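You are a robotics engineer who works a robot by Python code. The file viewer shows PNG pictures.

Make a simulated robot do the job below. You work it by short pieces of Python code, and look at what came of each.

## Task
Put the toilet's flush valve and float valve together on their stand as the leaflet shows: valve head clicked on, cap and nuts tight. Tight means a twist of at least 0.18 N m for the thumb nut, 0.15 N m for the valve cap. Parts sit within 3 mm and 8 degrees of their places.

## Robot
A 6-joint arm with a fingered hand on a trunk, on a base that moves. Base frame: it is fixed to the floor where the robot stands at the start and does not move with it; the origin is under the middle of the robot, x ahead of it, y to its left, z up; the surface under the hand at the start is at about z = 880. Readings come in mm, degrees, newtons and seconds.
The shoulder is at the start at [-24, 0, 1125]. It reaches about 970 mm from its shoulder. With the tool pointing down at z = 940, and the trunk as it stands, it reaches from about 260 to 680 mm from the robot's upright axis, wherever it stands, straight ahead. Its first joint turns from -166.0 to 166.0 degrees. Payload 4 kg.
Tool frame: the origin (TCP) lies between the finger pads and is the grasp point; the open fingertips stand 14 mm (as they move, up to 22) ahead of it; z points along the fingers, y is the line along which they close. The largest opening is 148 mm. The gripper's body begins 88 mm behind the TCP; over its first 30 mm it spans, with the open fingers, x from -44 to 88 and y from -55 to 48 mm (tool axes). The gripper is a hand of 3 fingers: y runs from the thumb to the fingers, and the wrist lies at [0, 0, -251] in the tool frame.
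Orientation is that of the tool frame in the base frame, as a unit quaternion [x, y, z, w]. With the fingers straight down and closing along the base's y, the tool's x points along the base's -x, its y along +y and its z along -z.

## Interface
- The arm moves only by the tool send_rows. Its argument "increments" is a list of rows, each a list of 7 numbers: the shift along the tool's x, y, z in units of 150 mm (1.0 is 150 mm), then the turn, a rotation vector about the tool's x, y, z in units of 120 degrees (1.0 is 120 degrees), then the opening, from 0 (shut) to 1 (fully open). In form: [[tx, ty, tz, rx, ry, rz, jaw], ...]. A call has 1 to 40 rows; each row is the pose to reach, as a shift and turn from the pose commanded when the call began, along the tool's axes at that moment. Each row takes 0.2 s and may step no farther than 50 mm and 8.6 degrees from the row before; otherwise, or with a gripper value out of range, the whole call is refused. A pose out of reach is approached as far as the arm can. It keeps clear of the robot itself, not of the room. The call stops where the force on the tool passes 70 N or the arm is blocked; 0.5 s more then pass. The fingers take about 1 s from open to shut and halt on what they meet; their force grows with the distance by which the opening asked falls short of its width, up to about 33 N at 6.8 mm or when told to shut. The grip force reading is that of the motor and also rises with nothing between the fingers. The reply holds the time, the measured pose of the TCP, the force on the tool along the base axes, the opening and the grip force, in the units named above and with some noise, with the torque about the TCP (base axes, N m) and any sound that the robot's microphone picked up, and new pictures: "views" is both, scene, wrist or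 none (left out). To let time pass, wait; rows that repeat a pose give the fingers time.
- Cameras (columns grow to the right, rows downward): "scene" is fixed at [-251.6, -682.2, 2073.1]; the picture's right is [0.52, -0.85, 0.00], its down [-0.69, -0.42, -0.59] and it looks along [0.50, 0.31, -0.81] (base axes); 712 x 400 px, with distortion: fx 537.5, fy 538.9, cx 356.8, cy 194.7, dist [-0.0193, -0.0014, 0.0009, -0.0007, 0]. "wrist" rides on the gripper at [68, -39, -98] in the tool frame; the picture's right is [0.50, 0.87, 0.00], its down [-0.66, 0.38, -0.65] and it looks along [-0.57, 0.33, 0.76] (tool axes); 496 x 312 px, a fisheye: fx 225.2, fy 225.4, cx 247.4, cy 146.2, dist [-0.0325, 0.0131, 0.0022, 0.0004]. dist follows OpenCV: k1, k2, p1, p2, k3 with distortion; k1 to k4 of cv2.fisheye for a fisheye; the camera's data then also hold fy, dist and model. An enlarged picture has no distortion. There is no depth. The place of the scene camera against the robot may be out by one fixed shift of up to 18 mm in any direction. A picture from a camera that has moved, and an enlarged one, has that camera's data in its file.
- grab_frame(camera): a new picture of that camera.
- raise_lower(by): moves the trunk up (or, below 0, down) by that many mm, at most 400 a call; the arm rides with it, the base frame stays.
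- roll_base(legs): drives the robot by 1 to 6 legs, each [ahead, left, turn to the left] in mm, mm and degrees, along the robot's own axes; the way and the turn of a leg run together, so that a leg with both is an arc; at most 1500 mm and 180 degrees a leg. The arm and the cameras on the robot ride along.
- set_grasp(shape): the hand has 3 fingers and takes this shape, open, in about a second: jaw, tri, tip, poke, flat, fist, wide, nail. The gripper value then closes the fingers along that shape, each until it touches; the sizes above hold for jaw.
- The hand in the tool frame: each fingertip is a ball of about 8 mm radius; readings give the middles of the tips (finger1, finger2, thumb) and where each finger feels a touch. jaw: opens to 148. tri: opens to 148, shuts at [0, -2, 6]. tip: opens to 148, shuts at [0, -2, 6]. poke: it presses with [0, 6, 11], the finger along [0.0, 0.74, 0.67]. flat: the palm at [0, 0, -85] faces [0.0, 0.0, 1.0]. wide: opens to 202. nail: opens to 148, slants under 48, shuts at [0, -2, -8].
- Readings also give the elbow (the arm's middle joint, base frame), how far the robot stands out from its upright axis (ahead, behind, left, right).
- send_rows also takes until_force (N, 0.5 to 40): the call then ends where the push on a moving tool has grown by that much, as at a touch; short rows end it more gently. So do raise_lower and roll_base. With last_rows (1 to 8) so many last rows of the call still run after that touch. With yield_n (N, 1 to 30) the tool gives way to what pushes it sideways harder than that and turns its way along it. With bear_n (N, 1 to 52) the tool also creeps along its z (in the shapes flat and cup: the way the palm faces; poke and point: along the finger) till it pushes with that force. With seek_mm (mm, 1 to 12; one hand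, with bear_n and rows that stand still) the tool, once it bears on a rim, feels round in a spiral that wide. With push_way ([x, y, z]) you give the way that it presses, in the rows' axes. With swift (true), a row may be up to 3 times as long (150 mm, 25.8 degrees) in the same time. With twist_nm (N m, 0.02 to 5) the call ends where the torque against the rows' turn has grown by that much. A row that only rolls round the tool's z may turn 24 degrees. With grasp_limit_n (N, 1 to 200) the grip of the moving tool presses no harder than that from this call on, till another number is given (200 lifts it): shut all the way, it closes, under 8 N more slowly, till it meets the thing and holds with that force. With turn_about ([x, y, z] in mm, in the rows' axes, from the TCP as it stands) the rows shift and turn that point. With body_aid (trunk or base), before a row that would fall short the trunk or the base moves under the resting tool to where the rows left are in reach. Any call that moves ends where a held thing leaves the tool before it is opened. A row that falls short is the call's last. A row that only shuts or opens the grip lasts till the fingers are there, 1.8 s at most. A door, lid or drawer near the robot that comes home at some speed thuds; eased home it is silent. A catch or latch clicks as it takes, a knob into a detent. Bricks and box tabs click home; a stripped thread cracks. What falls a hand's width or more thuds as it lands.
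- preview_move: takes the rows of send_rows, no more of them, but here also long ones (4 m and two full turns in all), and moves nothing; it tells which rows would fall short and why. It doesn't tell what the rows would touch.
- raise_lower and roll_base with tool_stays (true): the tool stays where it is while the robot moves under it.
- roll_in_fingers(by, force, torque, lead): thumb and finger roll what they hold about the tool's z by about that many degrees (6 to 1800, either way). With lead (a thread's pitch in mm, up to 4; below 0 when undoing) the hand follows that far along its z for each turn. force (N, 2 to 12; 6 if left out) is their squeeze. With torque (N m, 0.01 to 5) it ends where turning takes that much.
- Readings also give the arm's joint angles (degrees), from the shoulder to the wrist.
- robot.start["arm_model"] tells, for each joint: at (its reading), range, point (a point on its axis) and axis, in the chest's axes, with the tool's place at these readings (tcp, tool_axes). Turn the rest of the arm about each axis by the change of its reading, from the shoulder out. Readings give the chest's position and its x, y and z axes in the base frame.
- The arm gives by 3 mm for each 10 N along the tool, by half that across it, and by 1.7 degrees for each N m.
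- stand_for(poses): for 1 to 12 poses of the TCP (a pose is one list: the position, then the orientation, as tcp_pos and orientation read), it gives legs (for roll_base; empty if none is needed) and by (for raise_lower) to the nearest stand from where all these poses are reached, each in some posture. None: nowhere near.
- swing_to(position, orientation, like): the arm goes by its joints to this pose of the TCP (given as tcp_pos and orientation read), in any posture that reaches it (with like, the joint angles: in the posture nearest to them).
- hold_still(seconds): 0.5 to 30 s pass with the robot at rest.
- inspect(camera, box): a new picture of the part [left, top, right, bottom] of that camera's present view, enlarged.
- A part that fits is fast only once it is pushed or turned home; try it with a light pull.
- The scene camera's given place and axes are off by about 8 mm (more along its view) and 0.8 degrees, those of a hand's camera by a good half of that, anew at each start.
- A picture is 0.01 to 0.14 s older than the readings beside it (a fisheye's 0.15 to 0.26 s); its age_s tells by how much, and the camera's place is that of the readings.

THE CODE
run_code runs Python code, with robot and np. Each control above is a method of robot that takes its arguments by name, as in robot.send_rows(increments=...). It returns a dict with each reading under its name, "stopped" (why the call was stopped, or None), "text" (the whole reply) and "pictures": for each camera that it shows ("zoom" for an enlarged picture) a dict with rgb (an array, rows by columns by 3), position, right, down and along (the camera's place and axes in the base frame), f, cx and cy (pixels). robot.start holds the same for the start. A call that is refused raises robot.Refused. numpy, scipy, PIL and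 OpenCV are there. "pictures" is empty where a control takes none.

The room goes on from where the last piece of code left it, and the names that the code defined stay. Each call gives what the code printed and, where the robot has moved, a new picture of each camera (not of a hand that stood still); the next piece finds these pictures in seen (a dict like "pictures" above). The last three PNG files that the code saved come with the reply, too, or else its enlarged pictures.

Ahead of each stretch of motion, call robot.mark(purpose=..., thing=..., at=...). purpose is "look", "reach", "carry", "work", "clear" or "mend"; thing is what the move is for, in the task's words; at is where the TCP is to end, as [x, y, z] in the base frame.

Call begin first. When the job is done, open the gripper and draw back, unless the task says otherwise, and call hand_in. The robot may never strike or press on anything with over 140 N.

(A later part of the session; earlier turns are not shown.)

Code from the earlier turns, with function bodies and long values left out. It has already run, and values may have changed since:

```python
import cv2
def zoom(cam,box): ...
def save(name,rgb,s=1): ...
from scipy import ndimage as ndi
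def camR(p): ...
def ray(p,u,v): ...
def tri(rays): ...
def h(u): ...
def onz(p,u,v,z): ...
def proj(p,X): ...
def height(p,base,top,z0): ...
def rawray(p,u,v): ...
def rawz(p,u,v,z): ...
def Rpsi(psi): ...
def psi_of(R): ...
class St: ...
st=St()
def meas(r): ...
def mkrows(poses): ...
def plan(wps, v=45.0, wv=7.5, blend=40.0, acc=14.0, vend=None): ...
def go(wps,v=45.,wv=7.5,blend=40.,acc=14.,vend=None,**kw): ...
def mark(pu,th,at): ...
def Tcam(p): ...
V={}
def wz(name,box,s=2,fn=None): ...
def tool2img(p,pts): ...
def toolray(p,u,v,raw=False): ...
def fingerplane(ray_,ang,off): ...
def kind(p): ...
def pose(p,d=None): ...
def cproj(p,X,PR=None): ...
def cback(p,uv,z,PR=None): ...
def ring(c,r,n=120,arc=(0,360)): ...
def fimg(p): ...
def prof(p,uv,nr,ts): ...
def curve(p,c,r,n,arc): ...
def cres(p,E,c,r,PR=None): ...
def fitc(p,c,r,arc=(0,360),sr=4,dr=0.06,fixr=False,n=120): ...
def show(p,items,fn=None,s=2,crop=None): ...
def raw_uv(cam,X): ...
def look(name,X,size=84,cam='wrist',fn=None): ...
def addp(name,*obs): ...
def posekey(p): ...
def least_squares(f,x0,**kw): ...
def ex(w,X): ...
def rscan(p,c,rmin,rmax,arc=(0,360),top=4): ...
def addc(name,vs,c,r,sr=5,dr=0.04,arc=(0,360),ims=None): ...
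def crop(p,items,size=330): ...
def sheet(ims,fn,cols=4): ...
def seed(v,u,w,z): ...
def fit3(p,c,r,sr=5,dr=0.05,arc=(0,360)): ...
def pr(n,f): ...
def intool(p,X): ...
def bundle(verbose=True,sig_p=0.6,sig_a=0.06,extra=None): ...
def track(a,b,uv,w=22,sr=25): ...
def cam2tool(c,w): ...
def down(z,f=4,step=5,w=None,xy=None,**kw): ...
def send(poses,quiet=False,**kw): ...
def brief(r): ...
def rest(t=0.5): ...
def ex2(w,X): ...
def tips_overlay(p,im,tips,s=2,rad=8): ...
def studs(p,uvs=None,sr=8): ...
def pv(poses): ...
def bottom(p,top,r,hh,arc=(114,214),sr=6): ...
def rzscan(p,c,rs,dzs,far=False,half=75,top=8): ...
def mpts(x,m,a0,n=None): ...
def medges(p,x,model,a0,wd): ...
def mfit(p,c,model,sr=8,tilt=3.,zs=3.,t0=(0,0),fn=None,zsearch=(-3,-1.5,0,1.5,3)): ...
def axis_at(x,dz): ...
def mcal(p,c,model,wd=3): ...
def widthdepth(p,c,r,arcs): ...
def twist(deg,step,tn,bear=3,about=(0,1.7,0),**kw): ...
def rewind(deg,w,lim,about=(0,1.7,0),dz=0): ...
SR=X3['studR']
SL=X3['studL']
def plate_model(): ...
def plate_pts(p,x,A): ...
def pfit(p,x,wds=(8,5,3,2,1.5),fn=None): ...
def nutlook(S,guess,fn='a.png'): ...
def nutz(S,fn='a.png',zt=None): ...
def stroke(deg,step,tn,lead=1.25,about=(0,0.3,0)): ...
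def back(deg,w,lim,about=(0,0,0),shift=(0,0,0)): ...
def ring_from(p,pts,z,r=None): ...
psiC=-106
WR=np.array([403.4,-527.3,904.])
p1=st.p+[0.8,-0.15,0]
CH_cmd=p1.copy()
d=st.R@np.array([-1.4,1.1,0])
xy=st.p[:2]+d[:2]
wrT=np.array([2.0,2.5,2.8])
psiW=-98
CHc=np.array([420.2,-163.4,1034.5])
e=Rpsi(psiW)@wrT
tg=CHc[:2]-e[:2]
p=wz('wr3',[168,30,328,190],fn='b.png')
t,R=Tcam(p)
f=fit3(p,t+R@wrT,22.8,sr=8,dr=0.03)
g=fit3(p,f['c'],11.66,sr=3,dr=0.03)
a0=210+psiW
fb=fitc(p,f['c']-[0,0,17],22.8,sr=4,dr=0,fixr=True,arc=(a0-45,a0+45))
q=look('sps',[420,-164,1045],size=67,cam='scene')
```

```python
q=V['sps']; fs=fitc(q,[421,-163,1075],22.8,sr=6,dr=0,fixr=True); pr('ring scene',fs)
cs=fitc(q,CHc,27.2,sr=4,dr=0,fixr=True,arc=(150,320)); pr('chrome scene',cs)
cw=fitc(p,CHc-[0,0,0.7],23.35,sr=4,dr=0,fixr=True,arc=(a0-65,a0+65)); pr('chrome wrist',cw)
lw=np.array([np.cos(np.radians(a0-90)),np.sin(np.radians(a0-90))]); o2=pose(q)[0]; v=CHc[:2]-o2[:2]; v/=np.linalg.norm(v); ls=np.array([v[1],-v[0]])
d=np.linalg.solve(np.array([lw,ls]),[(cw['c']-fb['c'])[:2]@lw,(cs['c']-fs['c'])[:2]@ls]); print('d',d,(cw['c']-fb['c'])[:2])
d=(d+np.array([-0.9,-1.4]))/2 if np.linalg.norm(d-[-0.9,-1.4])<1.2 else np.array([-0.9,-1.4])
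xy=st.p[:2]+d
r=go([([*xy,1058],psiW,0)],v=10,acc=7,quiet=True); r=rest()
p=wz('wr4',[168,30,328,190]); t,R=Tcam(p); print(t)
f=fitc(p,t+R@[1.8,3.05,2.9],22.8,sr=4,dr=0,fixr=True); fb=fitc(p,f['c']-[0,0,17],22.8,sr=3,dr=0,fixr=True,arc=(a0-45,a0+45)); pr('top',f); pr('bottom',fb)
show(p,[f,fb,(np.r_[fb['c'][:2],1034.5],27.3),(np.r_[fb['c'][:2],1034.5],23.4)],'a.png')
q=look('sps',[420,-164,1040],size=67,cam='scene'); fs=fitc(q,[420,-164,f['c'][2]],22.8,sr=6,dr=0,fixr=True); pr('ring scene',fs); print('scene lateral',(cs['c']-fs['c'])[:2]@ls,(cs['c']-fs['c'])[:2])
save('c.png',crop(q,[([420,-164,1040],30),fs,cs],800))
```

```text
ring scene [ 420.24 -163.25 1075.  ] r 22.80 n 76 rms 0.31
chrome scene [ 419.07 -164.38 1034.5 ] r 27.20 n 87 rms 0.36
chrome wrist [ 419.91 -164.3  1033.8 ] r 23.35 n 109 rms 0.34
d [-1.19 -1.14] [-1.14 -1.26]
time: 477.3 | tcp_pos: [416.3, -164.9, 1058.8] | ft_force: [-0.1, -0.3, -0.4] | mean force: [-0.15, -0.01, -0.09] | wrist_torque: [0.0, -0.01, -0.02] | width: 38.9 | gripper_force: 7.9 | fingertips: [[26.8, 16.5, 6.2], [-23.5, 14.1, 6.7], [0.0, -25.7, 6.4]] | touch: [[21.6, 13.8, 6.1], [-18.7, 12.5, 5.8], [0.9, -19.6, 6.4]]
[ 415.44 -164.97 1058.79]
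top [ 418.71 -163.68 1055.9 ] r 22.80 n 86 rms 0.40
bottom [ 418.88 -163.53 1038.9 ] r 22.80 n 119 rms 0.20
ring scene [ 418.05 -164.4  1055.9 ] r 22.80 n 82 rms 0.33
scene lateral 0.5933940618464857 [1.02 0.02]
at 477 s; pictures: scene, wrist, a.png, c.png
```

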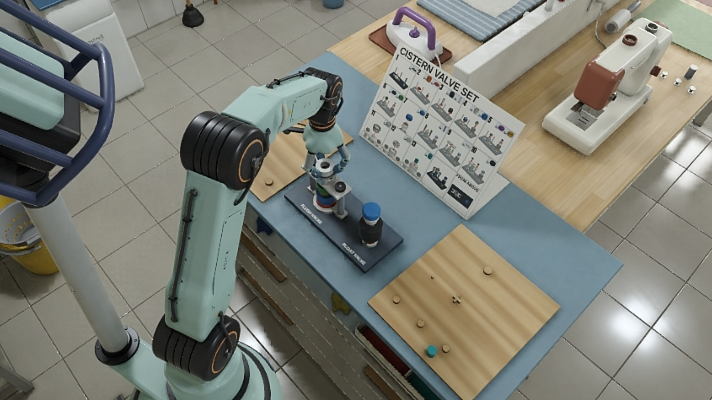

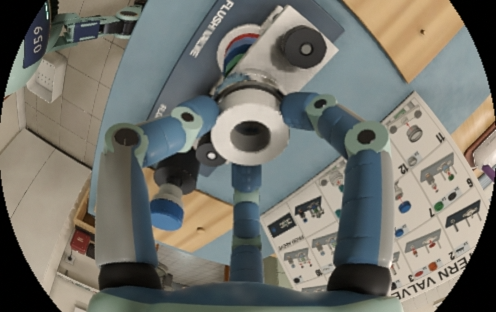

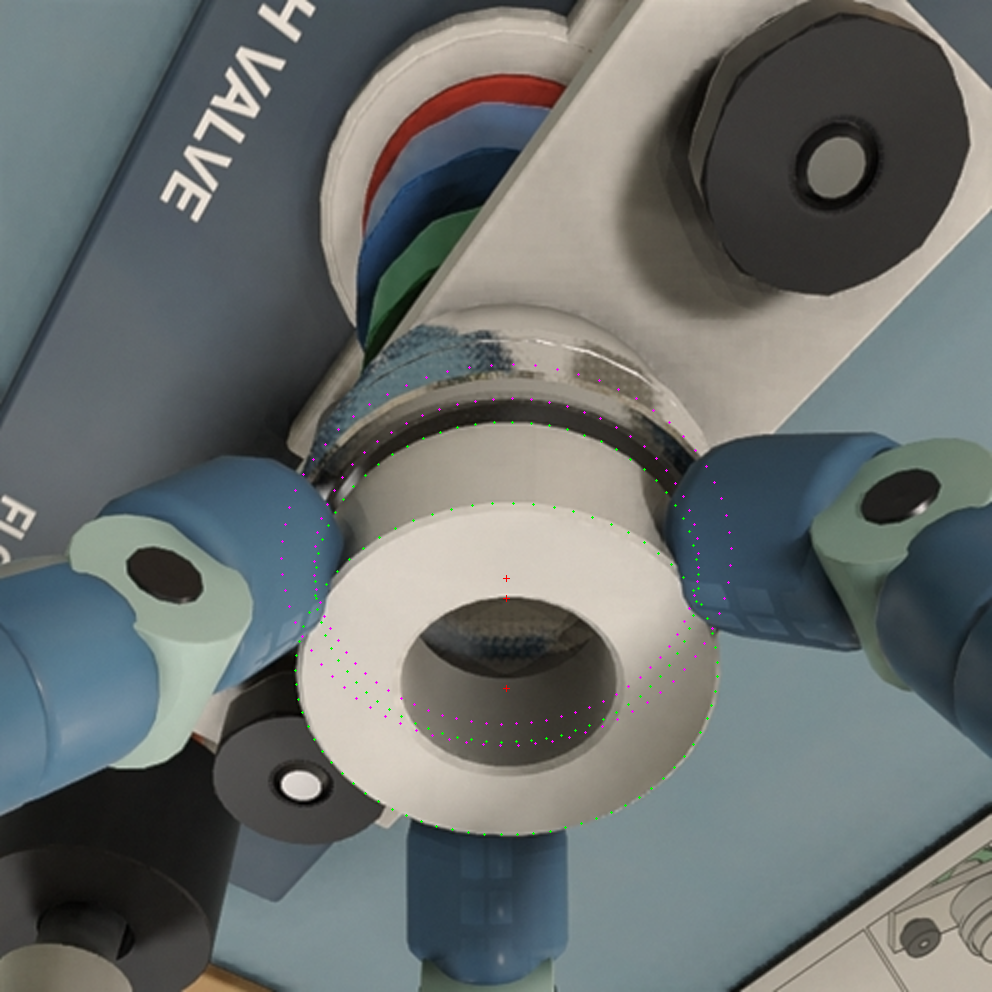

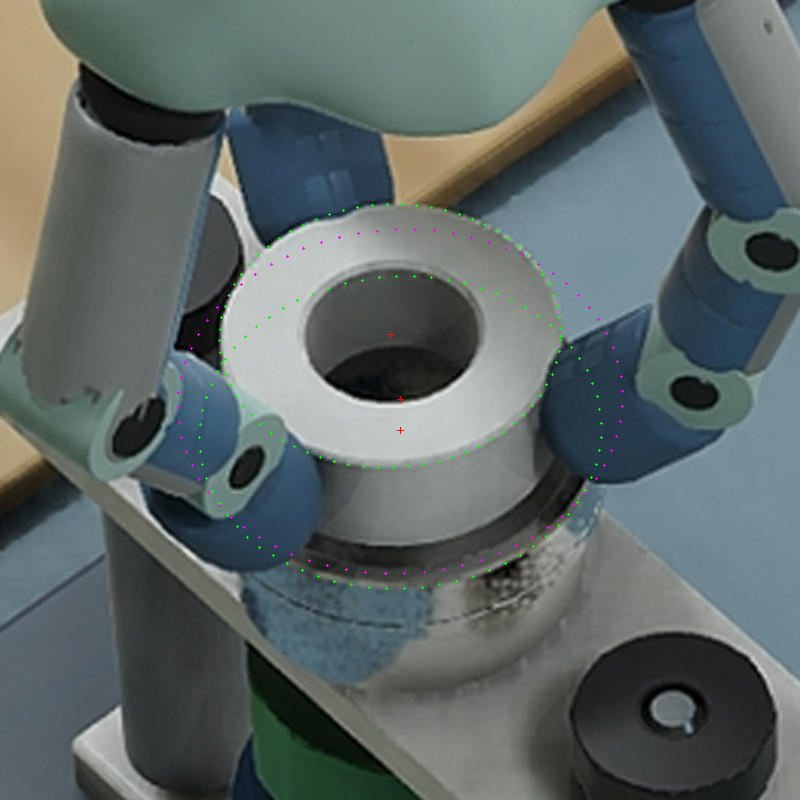

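```python
c0=st.p[:2]+[0.6,-0.2]; z0=st.p[2]; R_=Rpsi(psiW)
P=[(np.r_[c0,z_],R_,0) for z_ in np.arange(z0-1.5,1042,-2.0)]
r=send(P,until_force=3); print(st.p)
p=wz('wr5',[168,30,328,190],fn='a.png'); t,R=Tcam(p); print(t)
q=look('sps',[420,-164,1040],size=67,cam='scene'); fs=fitc(q,[419,-164,r['tcp_pos'][2]-3],22.8,sr=6,dr=0,fixr=True); pr('ring scene',fs)
save('c.png',crop(q,[([420,-164,1040],30)],800))
```

```text
time: 479.1 | tcp_pos: [418.3, -165.3, 1052.9] | ft_force: [0.6, -1.1, -0.8] | wrist_torque: [0.0, 0.01, 0.0] | width: 39.6 | gripper_force: 7.6 | fingertips: [[26.8, 16.5, 6.2], [-23.7, 14.4, 5.9], [-0.4, -24.6, 5.0]] | touch: [[20.7, 13.2, 5.7], [-18.8, 13.0, 6.8], [1.4, -19.5, 5.0]] | stopped in row 6: the force on the tool changed by as much as was asked; the commanded pose now lies on the row's line, as far along as the tool got
[ 417.  -166.5 1052.9]
[ 417.77 -166.57 1052.53]
ring scene [ 419.02 -165.22 1049.9 ] r 22.80 n 69 rms 0.37
at 479 s; pictures: scene, wrist, a.png, c.png
```

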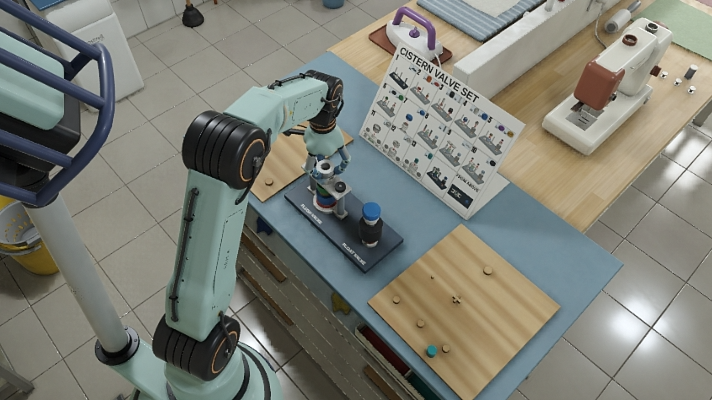

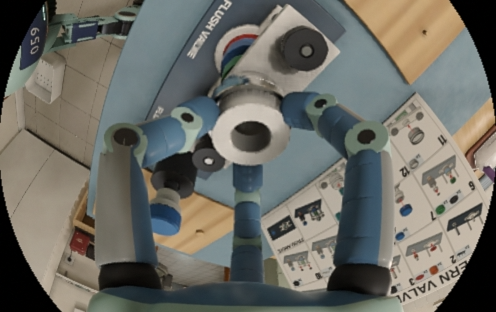

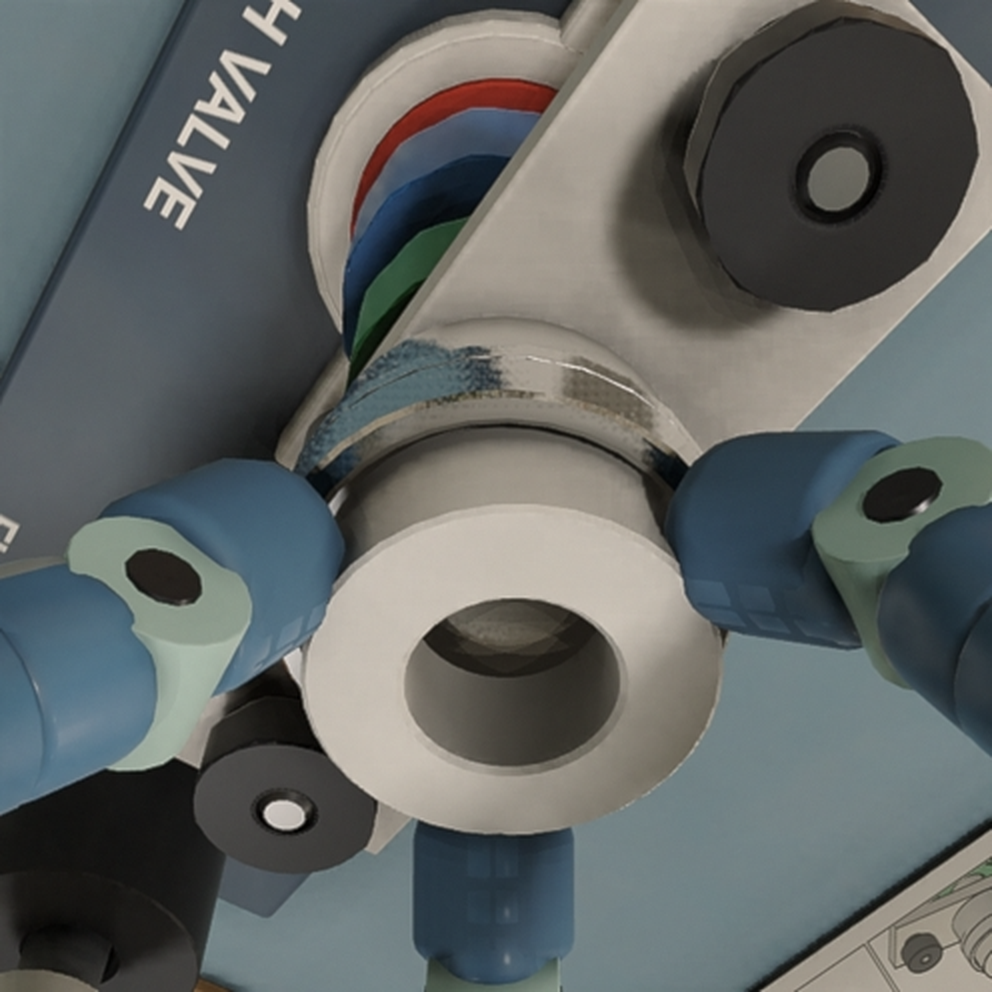

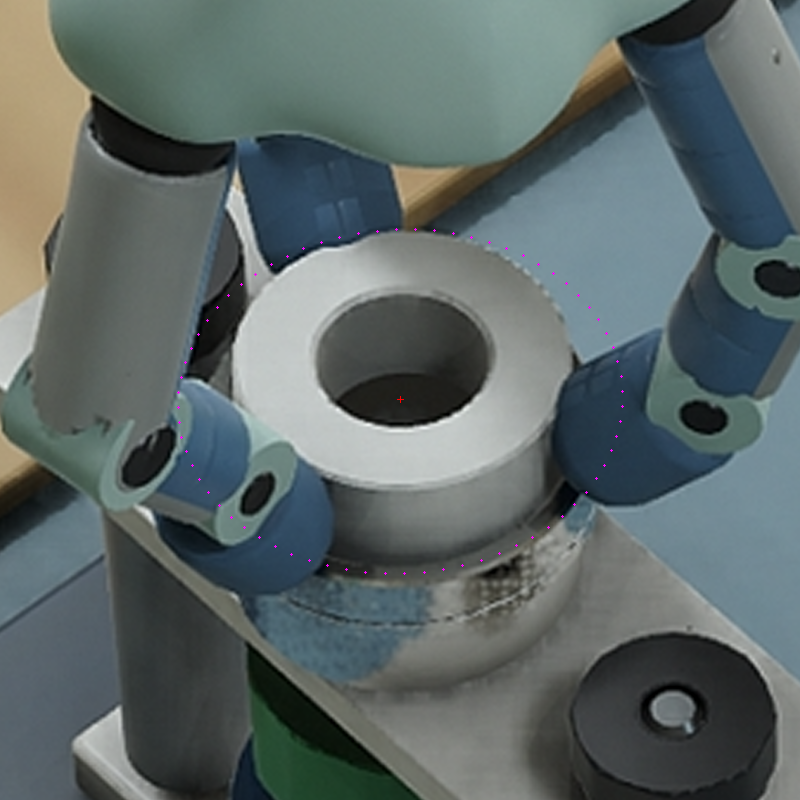

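```python
c0=st.p[:2]+[-0.65,0.35]; z0=st.p[2]
P=[(np.r_[c0,z0],R_,0)]+[(np.r_[c0,z_],R_,0) for z_ in np.arange(z0-1.0,1042,-1.5)]
r=send(P,until_force=3.5); print(st.p)
p=wz('wr5',[168,30,328,190],fn='a.png'); t,R=Tcam(p); print(t)
q=look('sps',[420,-164,1040],size=67,cam='scene')
save('c.png',crop(q,[([420,-164,1040],30)],800))
```

```text
time: 480.6 | tcp_pos: [416.7, -165.3, 1052.1] | ft_force: [0.2, 0.5, 0.0] | wrist_torque: [-0.01, 0.02, 0.0] | width: 39.2 | gripper_force: 7.4 | fingertips: [[26.4, 15.4, 5.4], [-24.4, 14.3, 6.2], [0.6, -25.7, 5.7]] | touch: [[20.8, 13.0, 5.7], [-18.8, 13.3, 6.3], [0.9, -19.8, 5.6]] | stopped in row 5: the force on the tool changed by as much as was asked; the commanded pose now lies on the row's line, as far along as the tool got
[ 416.35 -166.15 1052.1 ]
[ 417.01 -167.19 1050.9 ]
at 481 s; pictures: scene, wrist, a.png, c.png
```

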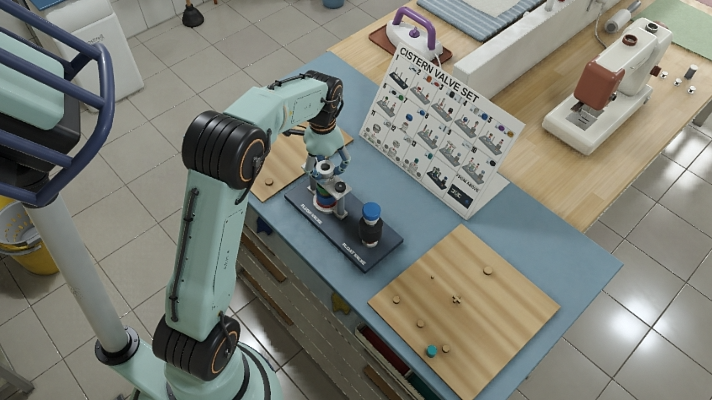

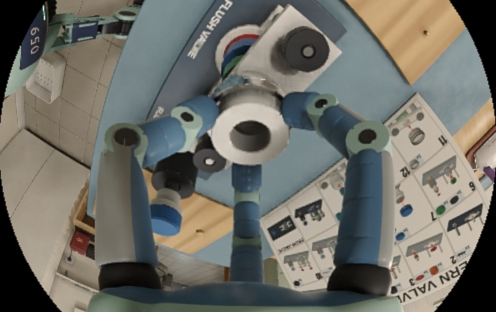

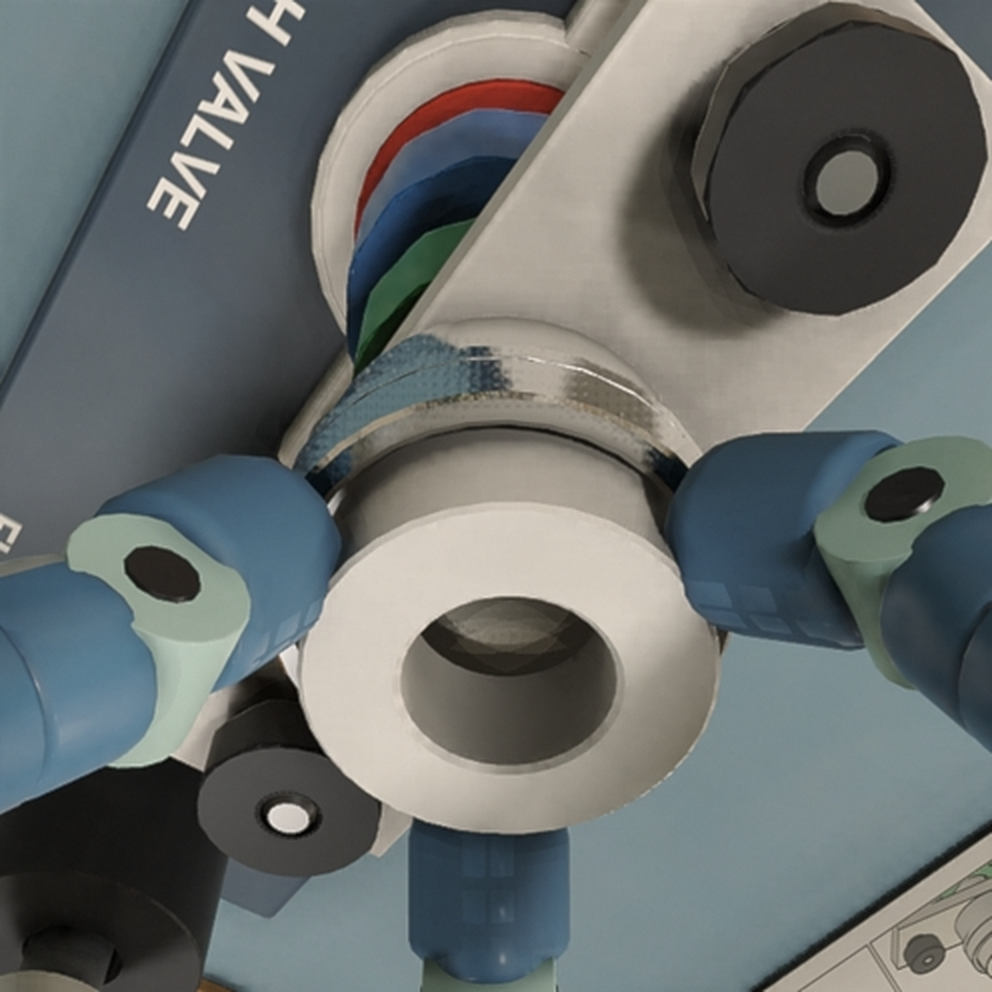

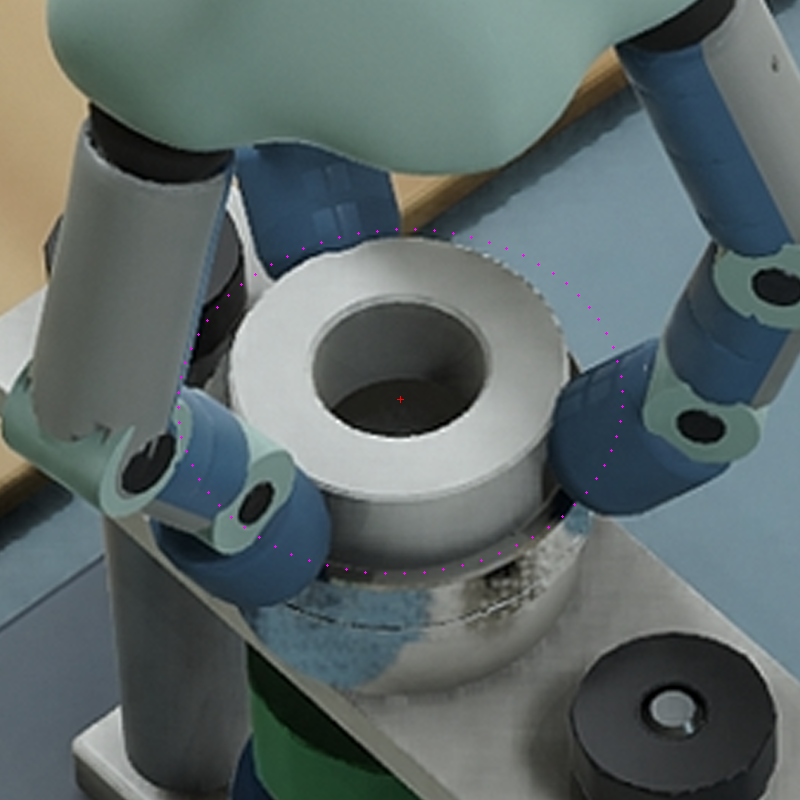

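```python
p=wz('wr5',[168,30,328,190]); t,R=Tcam(p)
s=fitc(p,SL+[0,0,.3],2.95,sr=12,dr=0.03); s2=fitc(p,SR+[0,0,.3],2.95,sr=10,dr=0.03); o=pose(p)[0]; k=110/np.linalg.norm(s['c']-s2['c']); mid=o+((s['c']+s2['c'])/2-o)*k; print('studs',mid,k)
dz=mid[2]-1023.7
f=fit3(p,t+R@[1.8,3.05,2.9],22.8,sr=4,dr=0.01); g=fit3(p,f['c'],11.66,sr=3,dr=0.01); print('ring top - mid',f['c']-mid,g['c']-mid)
out=[]
for rr in (24,24.3,24.6):
    b=fitc(p,[*mid[:2],1007.8+dz],rr,sr=7,dr=0,fixr=True,arc=(a0-40,a0+12)); print(rr,'chrome foot - mid',b['c']-mid,b['n'],b['rms'])
show(p,[s,s2,f,b],'a.png')
q=V['sps']; sr_=fitc(q,SR+[0,0,.3],2.95,sr=3,dr=0,fixr=True); pr('R scene',sr_)
for z_ in (1049,1050,1051):
    fs=fitc(q,[419,-164,z_],11.66,sr=6,dr=0,fixr=True); print(z_,fs['c'][:2]-sr_['c'][:2]-np.array([14.1,53.16]),fs['n'])
b2=fitc(q,[420,-164,1007.8],24.3,sr=5,dr=0,fixr=True,arc=(190,290)); print('foot scene',b2['c'][:2]-sr_['c'][:2]-np.array([14.1,53.16]),b2['n'])
save('c.png',crop(q,[([420,-164,1025],30),fs,b2],800))
```

```text
studs [ 420.9  -164.79 1024.57] 0.9934941986974356
ring top - mid [-0.65 -0.98 23.36] [-0.65 -0.45 23.83]
24 chrome foot - mid [ -1.46  -0.5  -15.9 ] 120 0.26637545613779867
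24.3 chrome foot - mid [ -1.43  -0.81 -15.9 ] 120 0.2740996308108463
24.6 chrome foot - mid [ -1.4   -1.11 -15.9 ] 120 0.29858817473931276
R scene [ 405.78 -216.74 1023.79] r 2.95 n 113 rms 0.28
1049 [-1.6  -1.77] 120
1050 [-2.27 -2.27] 120
1051 [-2.93 -2.76] 120
foot scene [0.54 0.86] 72
at 481 s; pictures: a.png, c.png
```

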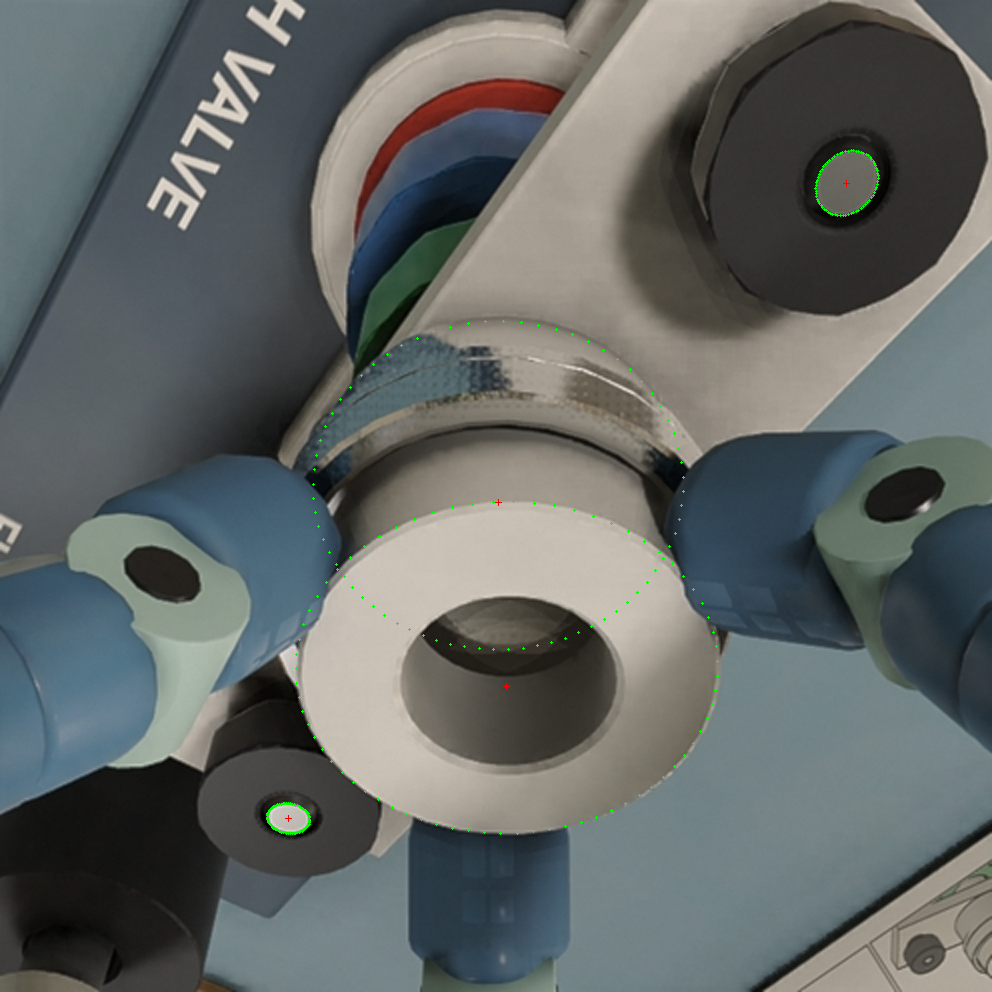

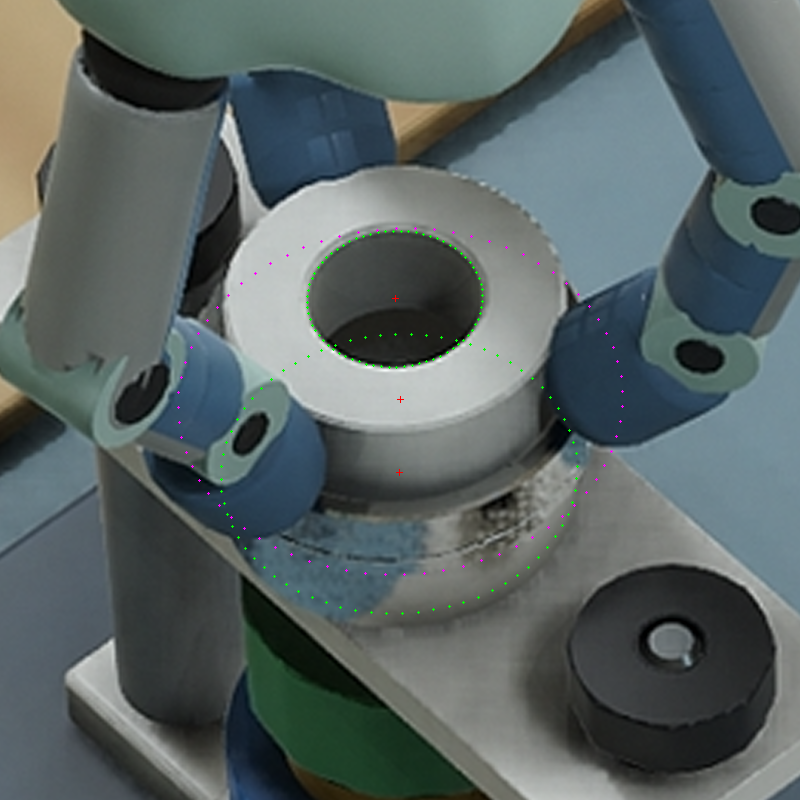

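```python
p1=st.p+[0.8,0.6,0]
send([(p1,st.R,0),(p1,st.R,0)],quiet=True)
mark('clear','white ring',[p1[0],p1[1],1085])
r=send([(p1,st.R,54)]); WR_cmd=p1.copy()
def stack(fn='a.png',zt=1039.5):
    p=wz('stk',[168,30,328,190]); t,R=Tcam(p); o=pose(p)[0]
    s=fitc(p,SL+[0,0,.3],2.95,sr=12,dr=0.03); s2=fitc(p,SR+[0,0,.3],2.95,sr=10,dr=0.03); k=110/np.linalg.norm(s['c']-s2['c']); mid=o+((s['c']+s2['c'])/2-o)*k; print('studs',mid,k)
    f=fit3(p,[*mid[:2],zt],22.8,sr=14,dr=0.03); g=fit3(p,f['c'],11.66,sr=3,dr=0.02); print('ring top - mid',f['c']-mid,f['n'],g['c']-mid,g['n'])
    show(p,[s,s2,f,g],fn); return p,mid,f,g
p,mid,f,g=stack()
q=look('sps',[420,-164,1030],size=67,cam='scene'); save('c.png',crop(q,[([420,-164,1025],30)],800))
```

```text
time: 482.1 | tcp_pos: [416.9, -165.7, 1050.3] | ft_force: [-0.6, 0.3, -0.1] | mean force: [0.23, 0.03, 0.14] | wrist_torque: [0.0, -0.02, 0.02] | width: 54.7 | gripper_force: 0.1 | fingertips: [[31.0, 18.2, 6.5], [-30.5, 17.6, 6.2], [-0.3, -35.3, 6.4]]
studs [ 421.87 -163.37 1024.53] 0.993785564395212
ring top - mid [ 0.75 -1.86 18.25] 99 [-0.14  0.31 20.5 ] 120
at 482 s; pictures: scene, wrist, a.png, c.png
```

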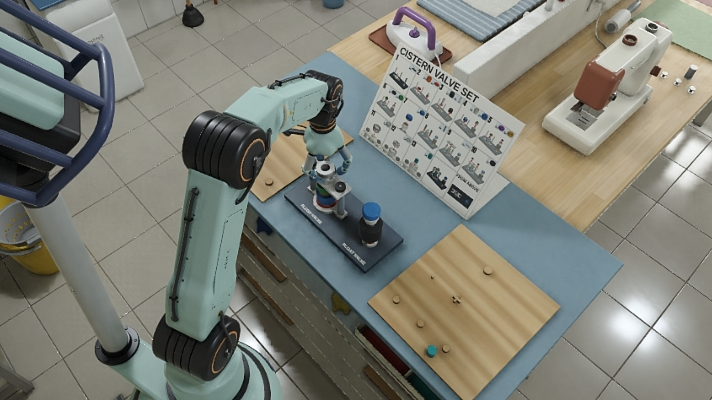

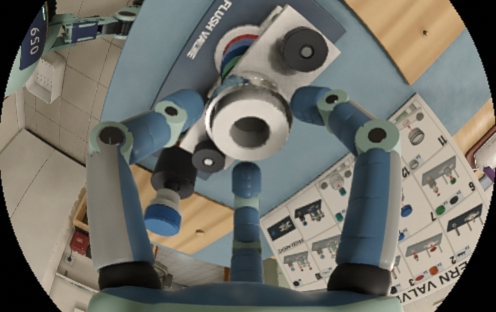

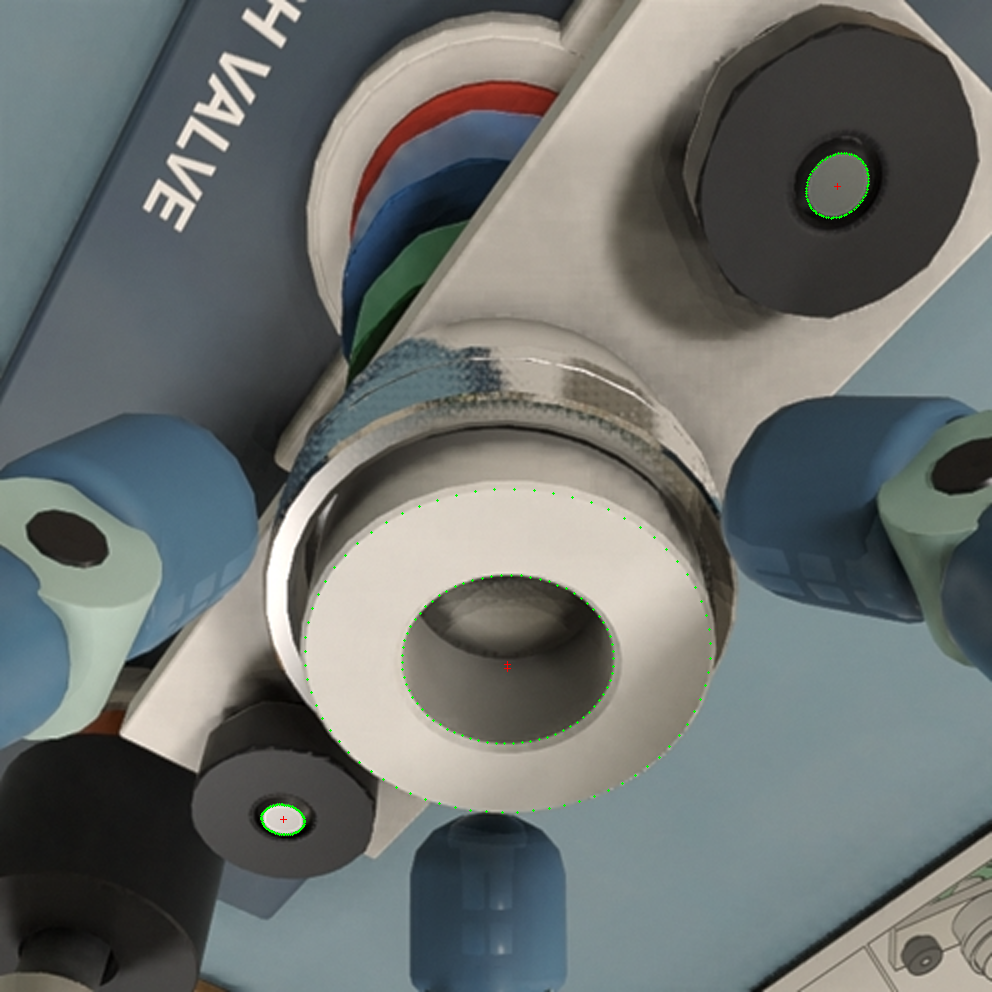

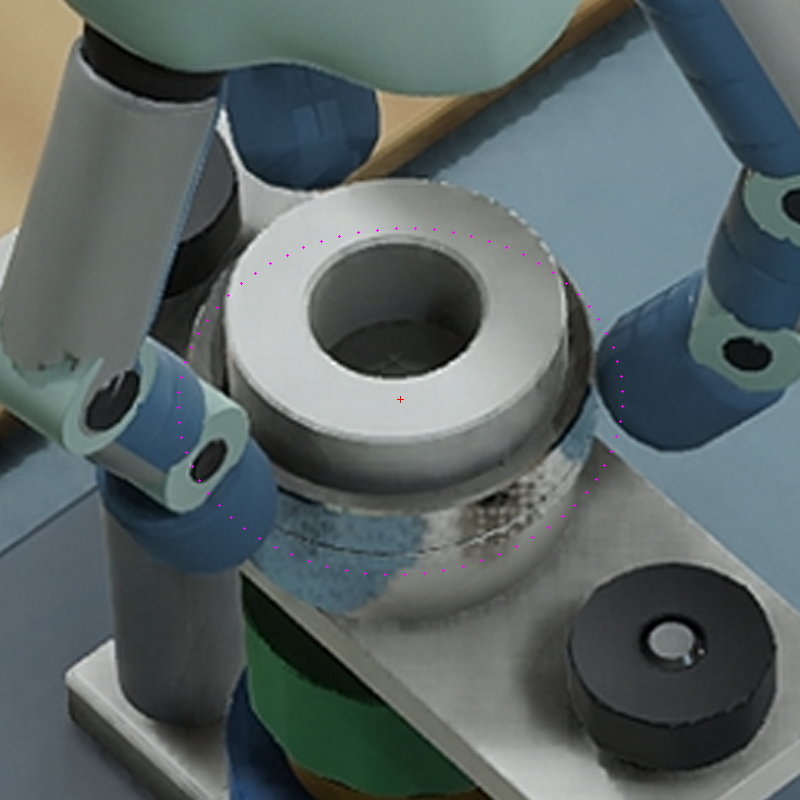

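```python
def edgeprof(p,c,r,dzs,far,half=35):
    o=pose(p)[0]; a=np.degrees(np.arctan2(o[1]-c[1],o[0]-c[0]))+(180 if far else 0); out=[]
    G=cv2.cvtColor(p['rgb'],cv2.COLOR_RGB2GRAY).astype(float)
    for dz in dzs:
        th=np.radians(np.linspace(a-half,a+half,60)); X=np.c_[c[0]+r*np.cos(th),c[1]+r*np.sin(th),np.full(60,c[2]-dz)]; uv=cproj(p,X)
        out.append(np.median(ndi.map_coordinates(G,[uv[:,1],uv[:,0]],order=1)))
    return np.array(out)
dzs=np.arange(-4,22,0.5)
pp=V['ch2']; o=pose(pp)[0]; c,r_=ring_from(pp,[(233,515),(754,515),(493,329),(493,738)],915); c=o+(c-o)*27.3/r_
print('cup wrist',dict(zip(dzs.tolist(),np.round(edgeprof(pp,c,23.3,dzs,True)).astype(int).tolist())))
q=V['trayR']; c2,r2=ring_from(q,[(780,385),(1053,400),(915,268),(915,508)],913)
print('cup scene',dict(zip(dzs.tolist(),np.round(edgeprof(q,c2,23.3,dzs,True)).astype(int).tolist())))
fr=fitc(q,[404,-527,902],22.8,sr=5,dr=0,fixr=True)
print('ring scene',dict(zip(dzs.tolist(),np.round(edgeprof(q,fr['c'],11.66,dzs,True)).astype(int).tolist())))
z=zoom('scene',[385,125,425,160]); save('b.png',z['rgb'],2)
z=wz('hole',[222,110,278,166],fn='a.png')
```

```text
cup wrist {-4.0: 102, -3.5: 97, -3.0: 97, -2.5: 96, -2.0: 98, -1.5: 111, -1.0: 108, -0.5: 106, 0.0: 114, 0.5: 118, 1.0: 117, 1.5: 118, 2.0: 118, 2.5: 117, 3.0: 116, 3.5: 113, 4.0: 109, 4.5: 101, 5.0: 91, 5.5: 82, 6.0: 72, 6.5: 63, 7.0: 55, 7.5: 47, 8.0: 41, 8.5: 39, 9.0: 41, 9.5: 46, 10.0: 52, 10.5: 59, 11.0: 66, 11.5: 74, 12.0: 81, 12.5: 88, 13.0: 90, 13.5: 93, 14.0: 93, 14.5: 92, 15.0: 92, 15.5: 86, 16.0: 83, 16.5: 85, 17.0: 87, 17.5: 87, 18.0: 88, 18.5: 89, 19.0: 91, 19.5: 88, 20.0: 93, 20.5: 90, 21.0: 94, 21.5: 91}
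cup scene {-4.0: 107, -3.5: 107, -3.0: 110, -2.5: 121, -2.0: 129, -1.5: 131, -1.0: 131, -0.5: 128, 0.0: 112, 0.5: 92, 1.0: 84, 1.5: 83, 2.0: 80, 2.5: 77, 3.0: 73, 3.5: 69, 4.0: 65, 4.5: 62, 5.0: 58, 5.5: 56, 6.0: 53, 6.5: 51, 7.0: 50, 7.5: 46, 8.0: 37, 8.5: 30, 9.0: 28, 9.5: 30, 10.0: 32, 10.5: 34, 11.0: 36, 11.5: 37, 12.0: 38, 12.5: 39, 13.0: 41, 13.5: 43, 14.0: 45, 14.5: 48, 15.0: 52, 15.5: 56, 16.0: 63, 16.5: 68, 17.0: 74, 17.5: 79, 18.0: 81, 18.5: 85, 19.0: 88, 19.5: 92, 20.0: 95, 20.5: 97, 21.0: 99, 21.5: 101}
ring scene {-4.0: 197, -3.5: 199, -3.0: 198, -2.5: 190, -2.0: 173, -1.5: 161, -1.0: 163, -0.5: 156, 0.0: 133, 0.5: 103, 1.0: 90, 1.5: 88, 2.0: 91, 2.5: 89, 3.0: 85, 3.5: 84, 4.0: 83, 4.5: 82, 5.0: 81, 5.5: 81, 6.0: 81, 6.5: 79, 7.0: 78, 7.5: 77, 8.0: 76, 8.5: 74, 9.0: 73, 9.5: 71, 10.0: 69, 10.5: 68, 11.0: 67, 11.5: 66, 12.0: 64, 12.5: 62, 13.0: 61, 13.5: 59, 14.0: 57, 14.5: 56, 15.0: 54, 15.5: 52, 16.0: 53, 16.5: 55, 17.0: 58, 17.5: 58, 18.0: 59, 18.5: 59, 19.0: 59, 19.5: 60, 20.0: 61, 20.5: 61, 21.0: 61, 21.5: 62}
at 482 s; pictures: b.png, a.png
```

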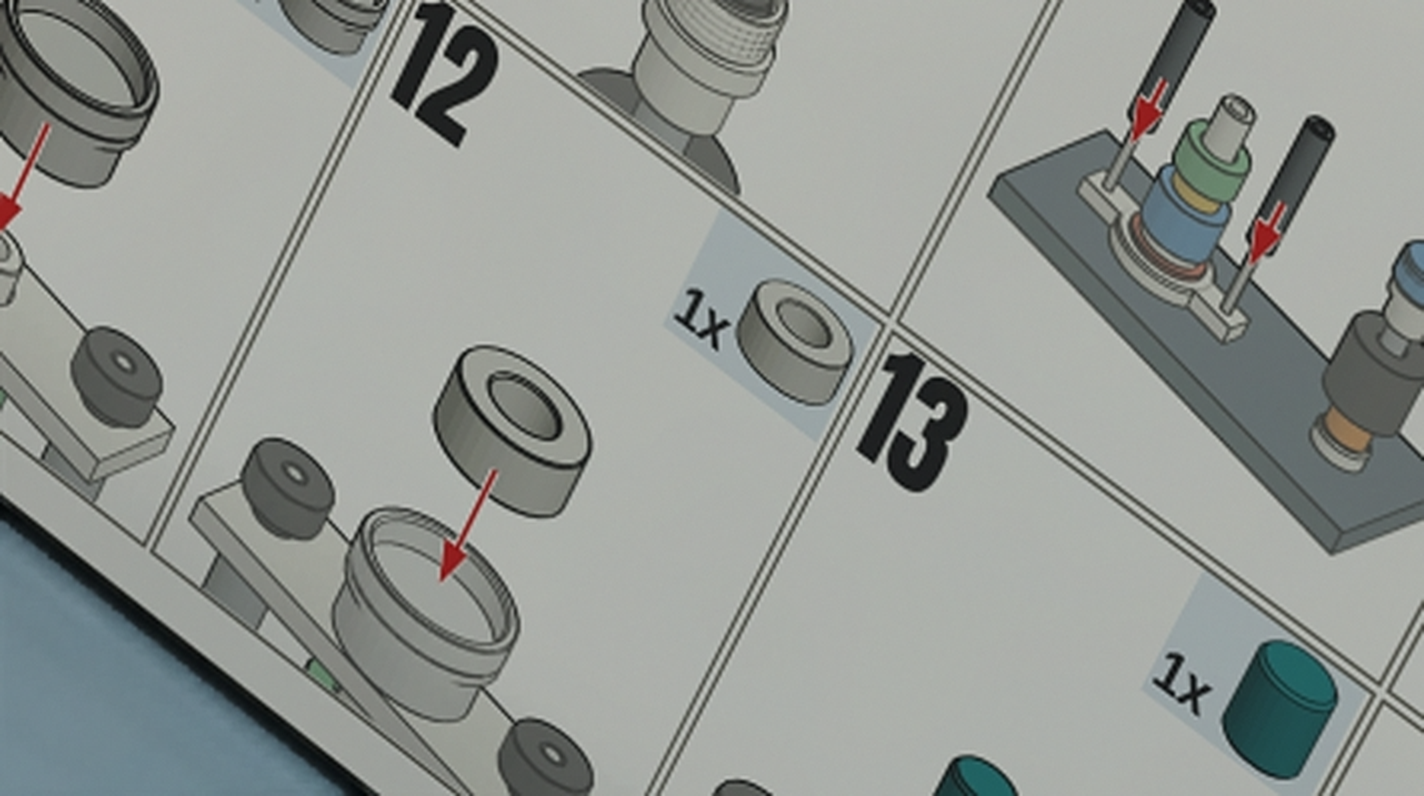

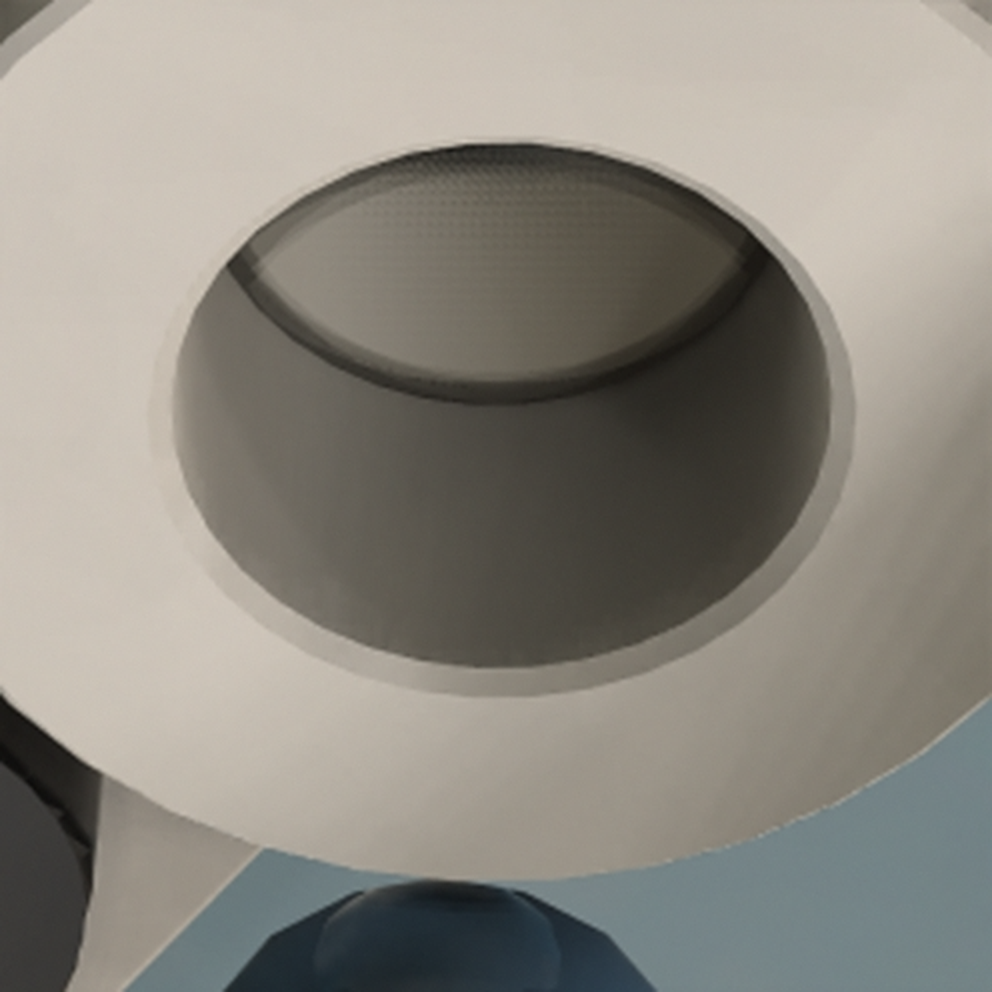

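```python
p,mid,f,g=stack()
q=look('sps',[420,-164,1030],size=67,cam='scene'); save('c.png',crop(q,[([420,-164,1025],30)],800))
```

```text
studs [ 421.99 -163.8  1024.12] 0.9970384602969375
ring top - mid [ 0.63 -1.46 18.61] 100 [-0.26  0.75 20.91] 120
at 482 s; pictures: a.png, c.png
```

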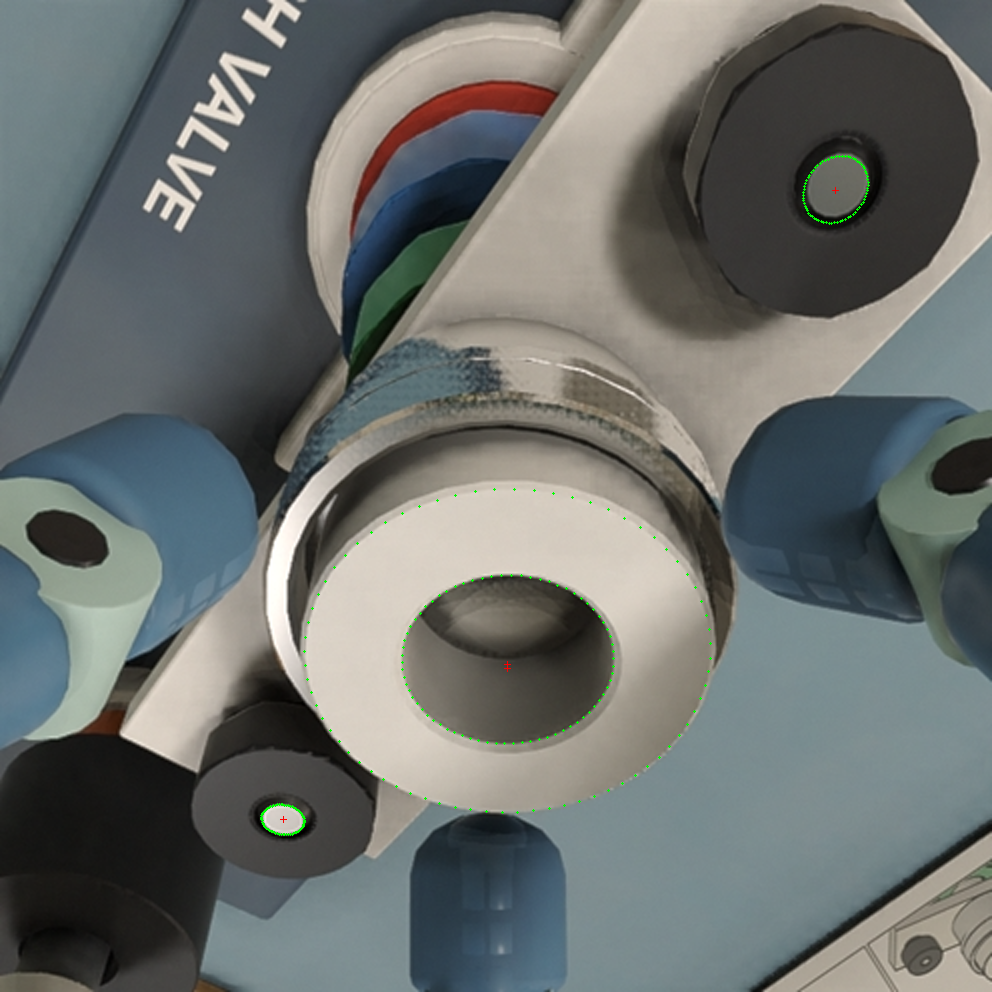

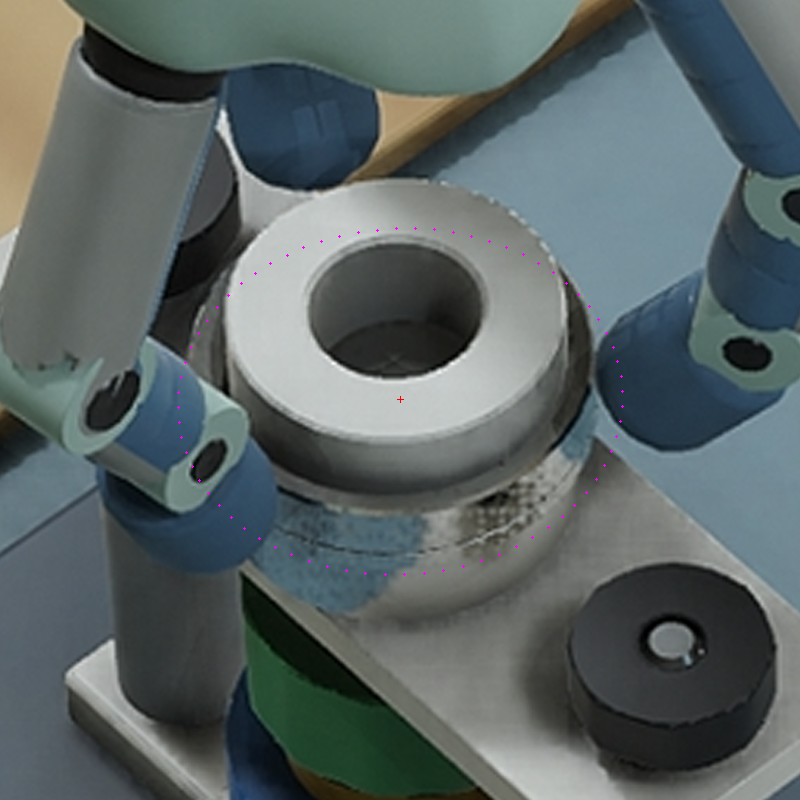

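```python
TL=np.array([204.7,-588.7,906.])
q=look('teal_s',TL,size=50,cam='scene'); f=fitc(q,TL,10.3,sr=8,dr=0.08); pr('teal',f); save('b.png',crop(q,[(TL-[0,0,10],25),f],700))
mark('reach','teal button',[TL[0],TL[1],909])
r=go([([st.p[0],st.p[1],1088],psiW,54),([300,-405,1080],-112,40),([TL[0],TL[1],985],-125,38),([TL[0],TL[1],934],-125,38)],blend=[18,45,25])
r=rest()
p=look('tl1',TL,size=84); t,R=Tcam(p); print(t)
f=fitc(p,TL,10.3,sr=24,dr=0.08); pr('out',f); print(intool(p,f['c'])); print(rscan(p,f['c'],7,12,top=4))
print('near',rzscan(p,f['c'],np.arange(10,11.3,0.1),np.arange(5,28,0.25),half=45,top=3))
show(p,[f],'a.png')
q=look('fin1',[420,-164,1020],size=67,cam='scene',fn='c.png')
```

```text
teal [ 204.35 -588.58  906.  ] r 11.03 n 100 rms 0.31
time: 485.5 | tcp_pos: [204.8, -589.1, 932.5] | ft_force: [0.2, -0.3, -0.5] | wrist_torque: [0.01, -0.02, 0.0] | width: 39.0 | gripper_force: 0.1 | fingertips: [[22.9, 14.4, 4.9], [-24.2, 13.2, 5.8], [-1.0, -27.5, 6.5]]
time: 486.0 | tcp_pos: [204.9, -588.8, 933.0] | ft_force: [-0.3, 0.4, -0.5] | mean force: [-0.24, 0.47, 0.24] | wrist_torque: [-0.01, -0.02, 0.02] | width: 39.0 | gripper_force: 0.1 | fingertips: [[22.9, 14.4, 4.9], [-24.2, 13.2, 5.8], [-1.0, -27.5, 6.5]]
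[ 204.27 -589.27  933.19]
out [ 205.01 -590.8   906.  ] r 10.96 n 43 rms 0.28
[-0.87  1.41 27.19]
[(8.85, 4.5), (9.3, 5.4), (10.15, 5.3), (11.25, 18.4)]
near [(20.0, 10.9, 12.0), (21.5, 10.3, 11.9), (24.0, 10.0, 6.4)]
at 486 s; pictures: scene, wrist, b.png, a.png, c.png
```

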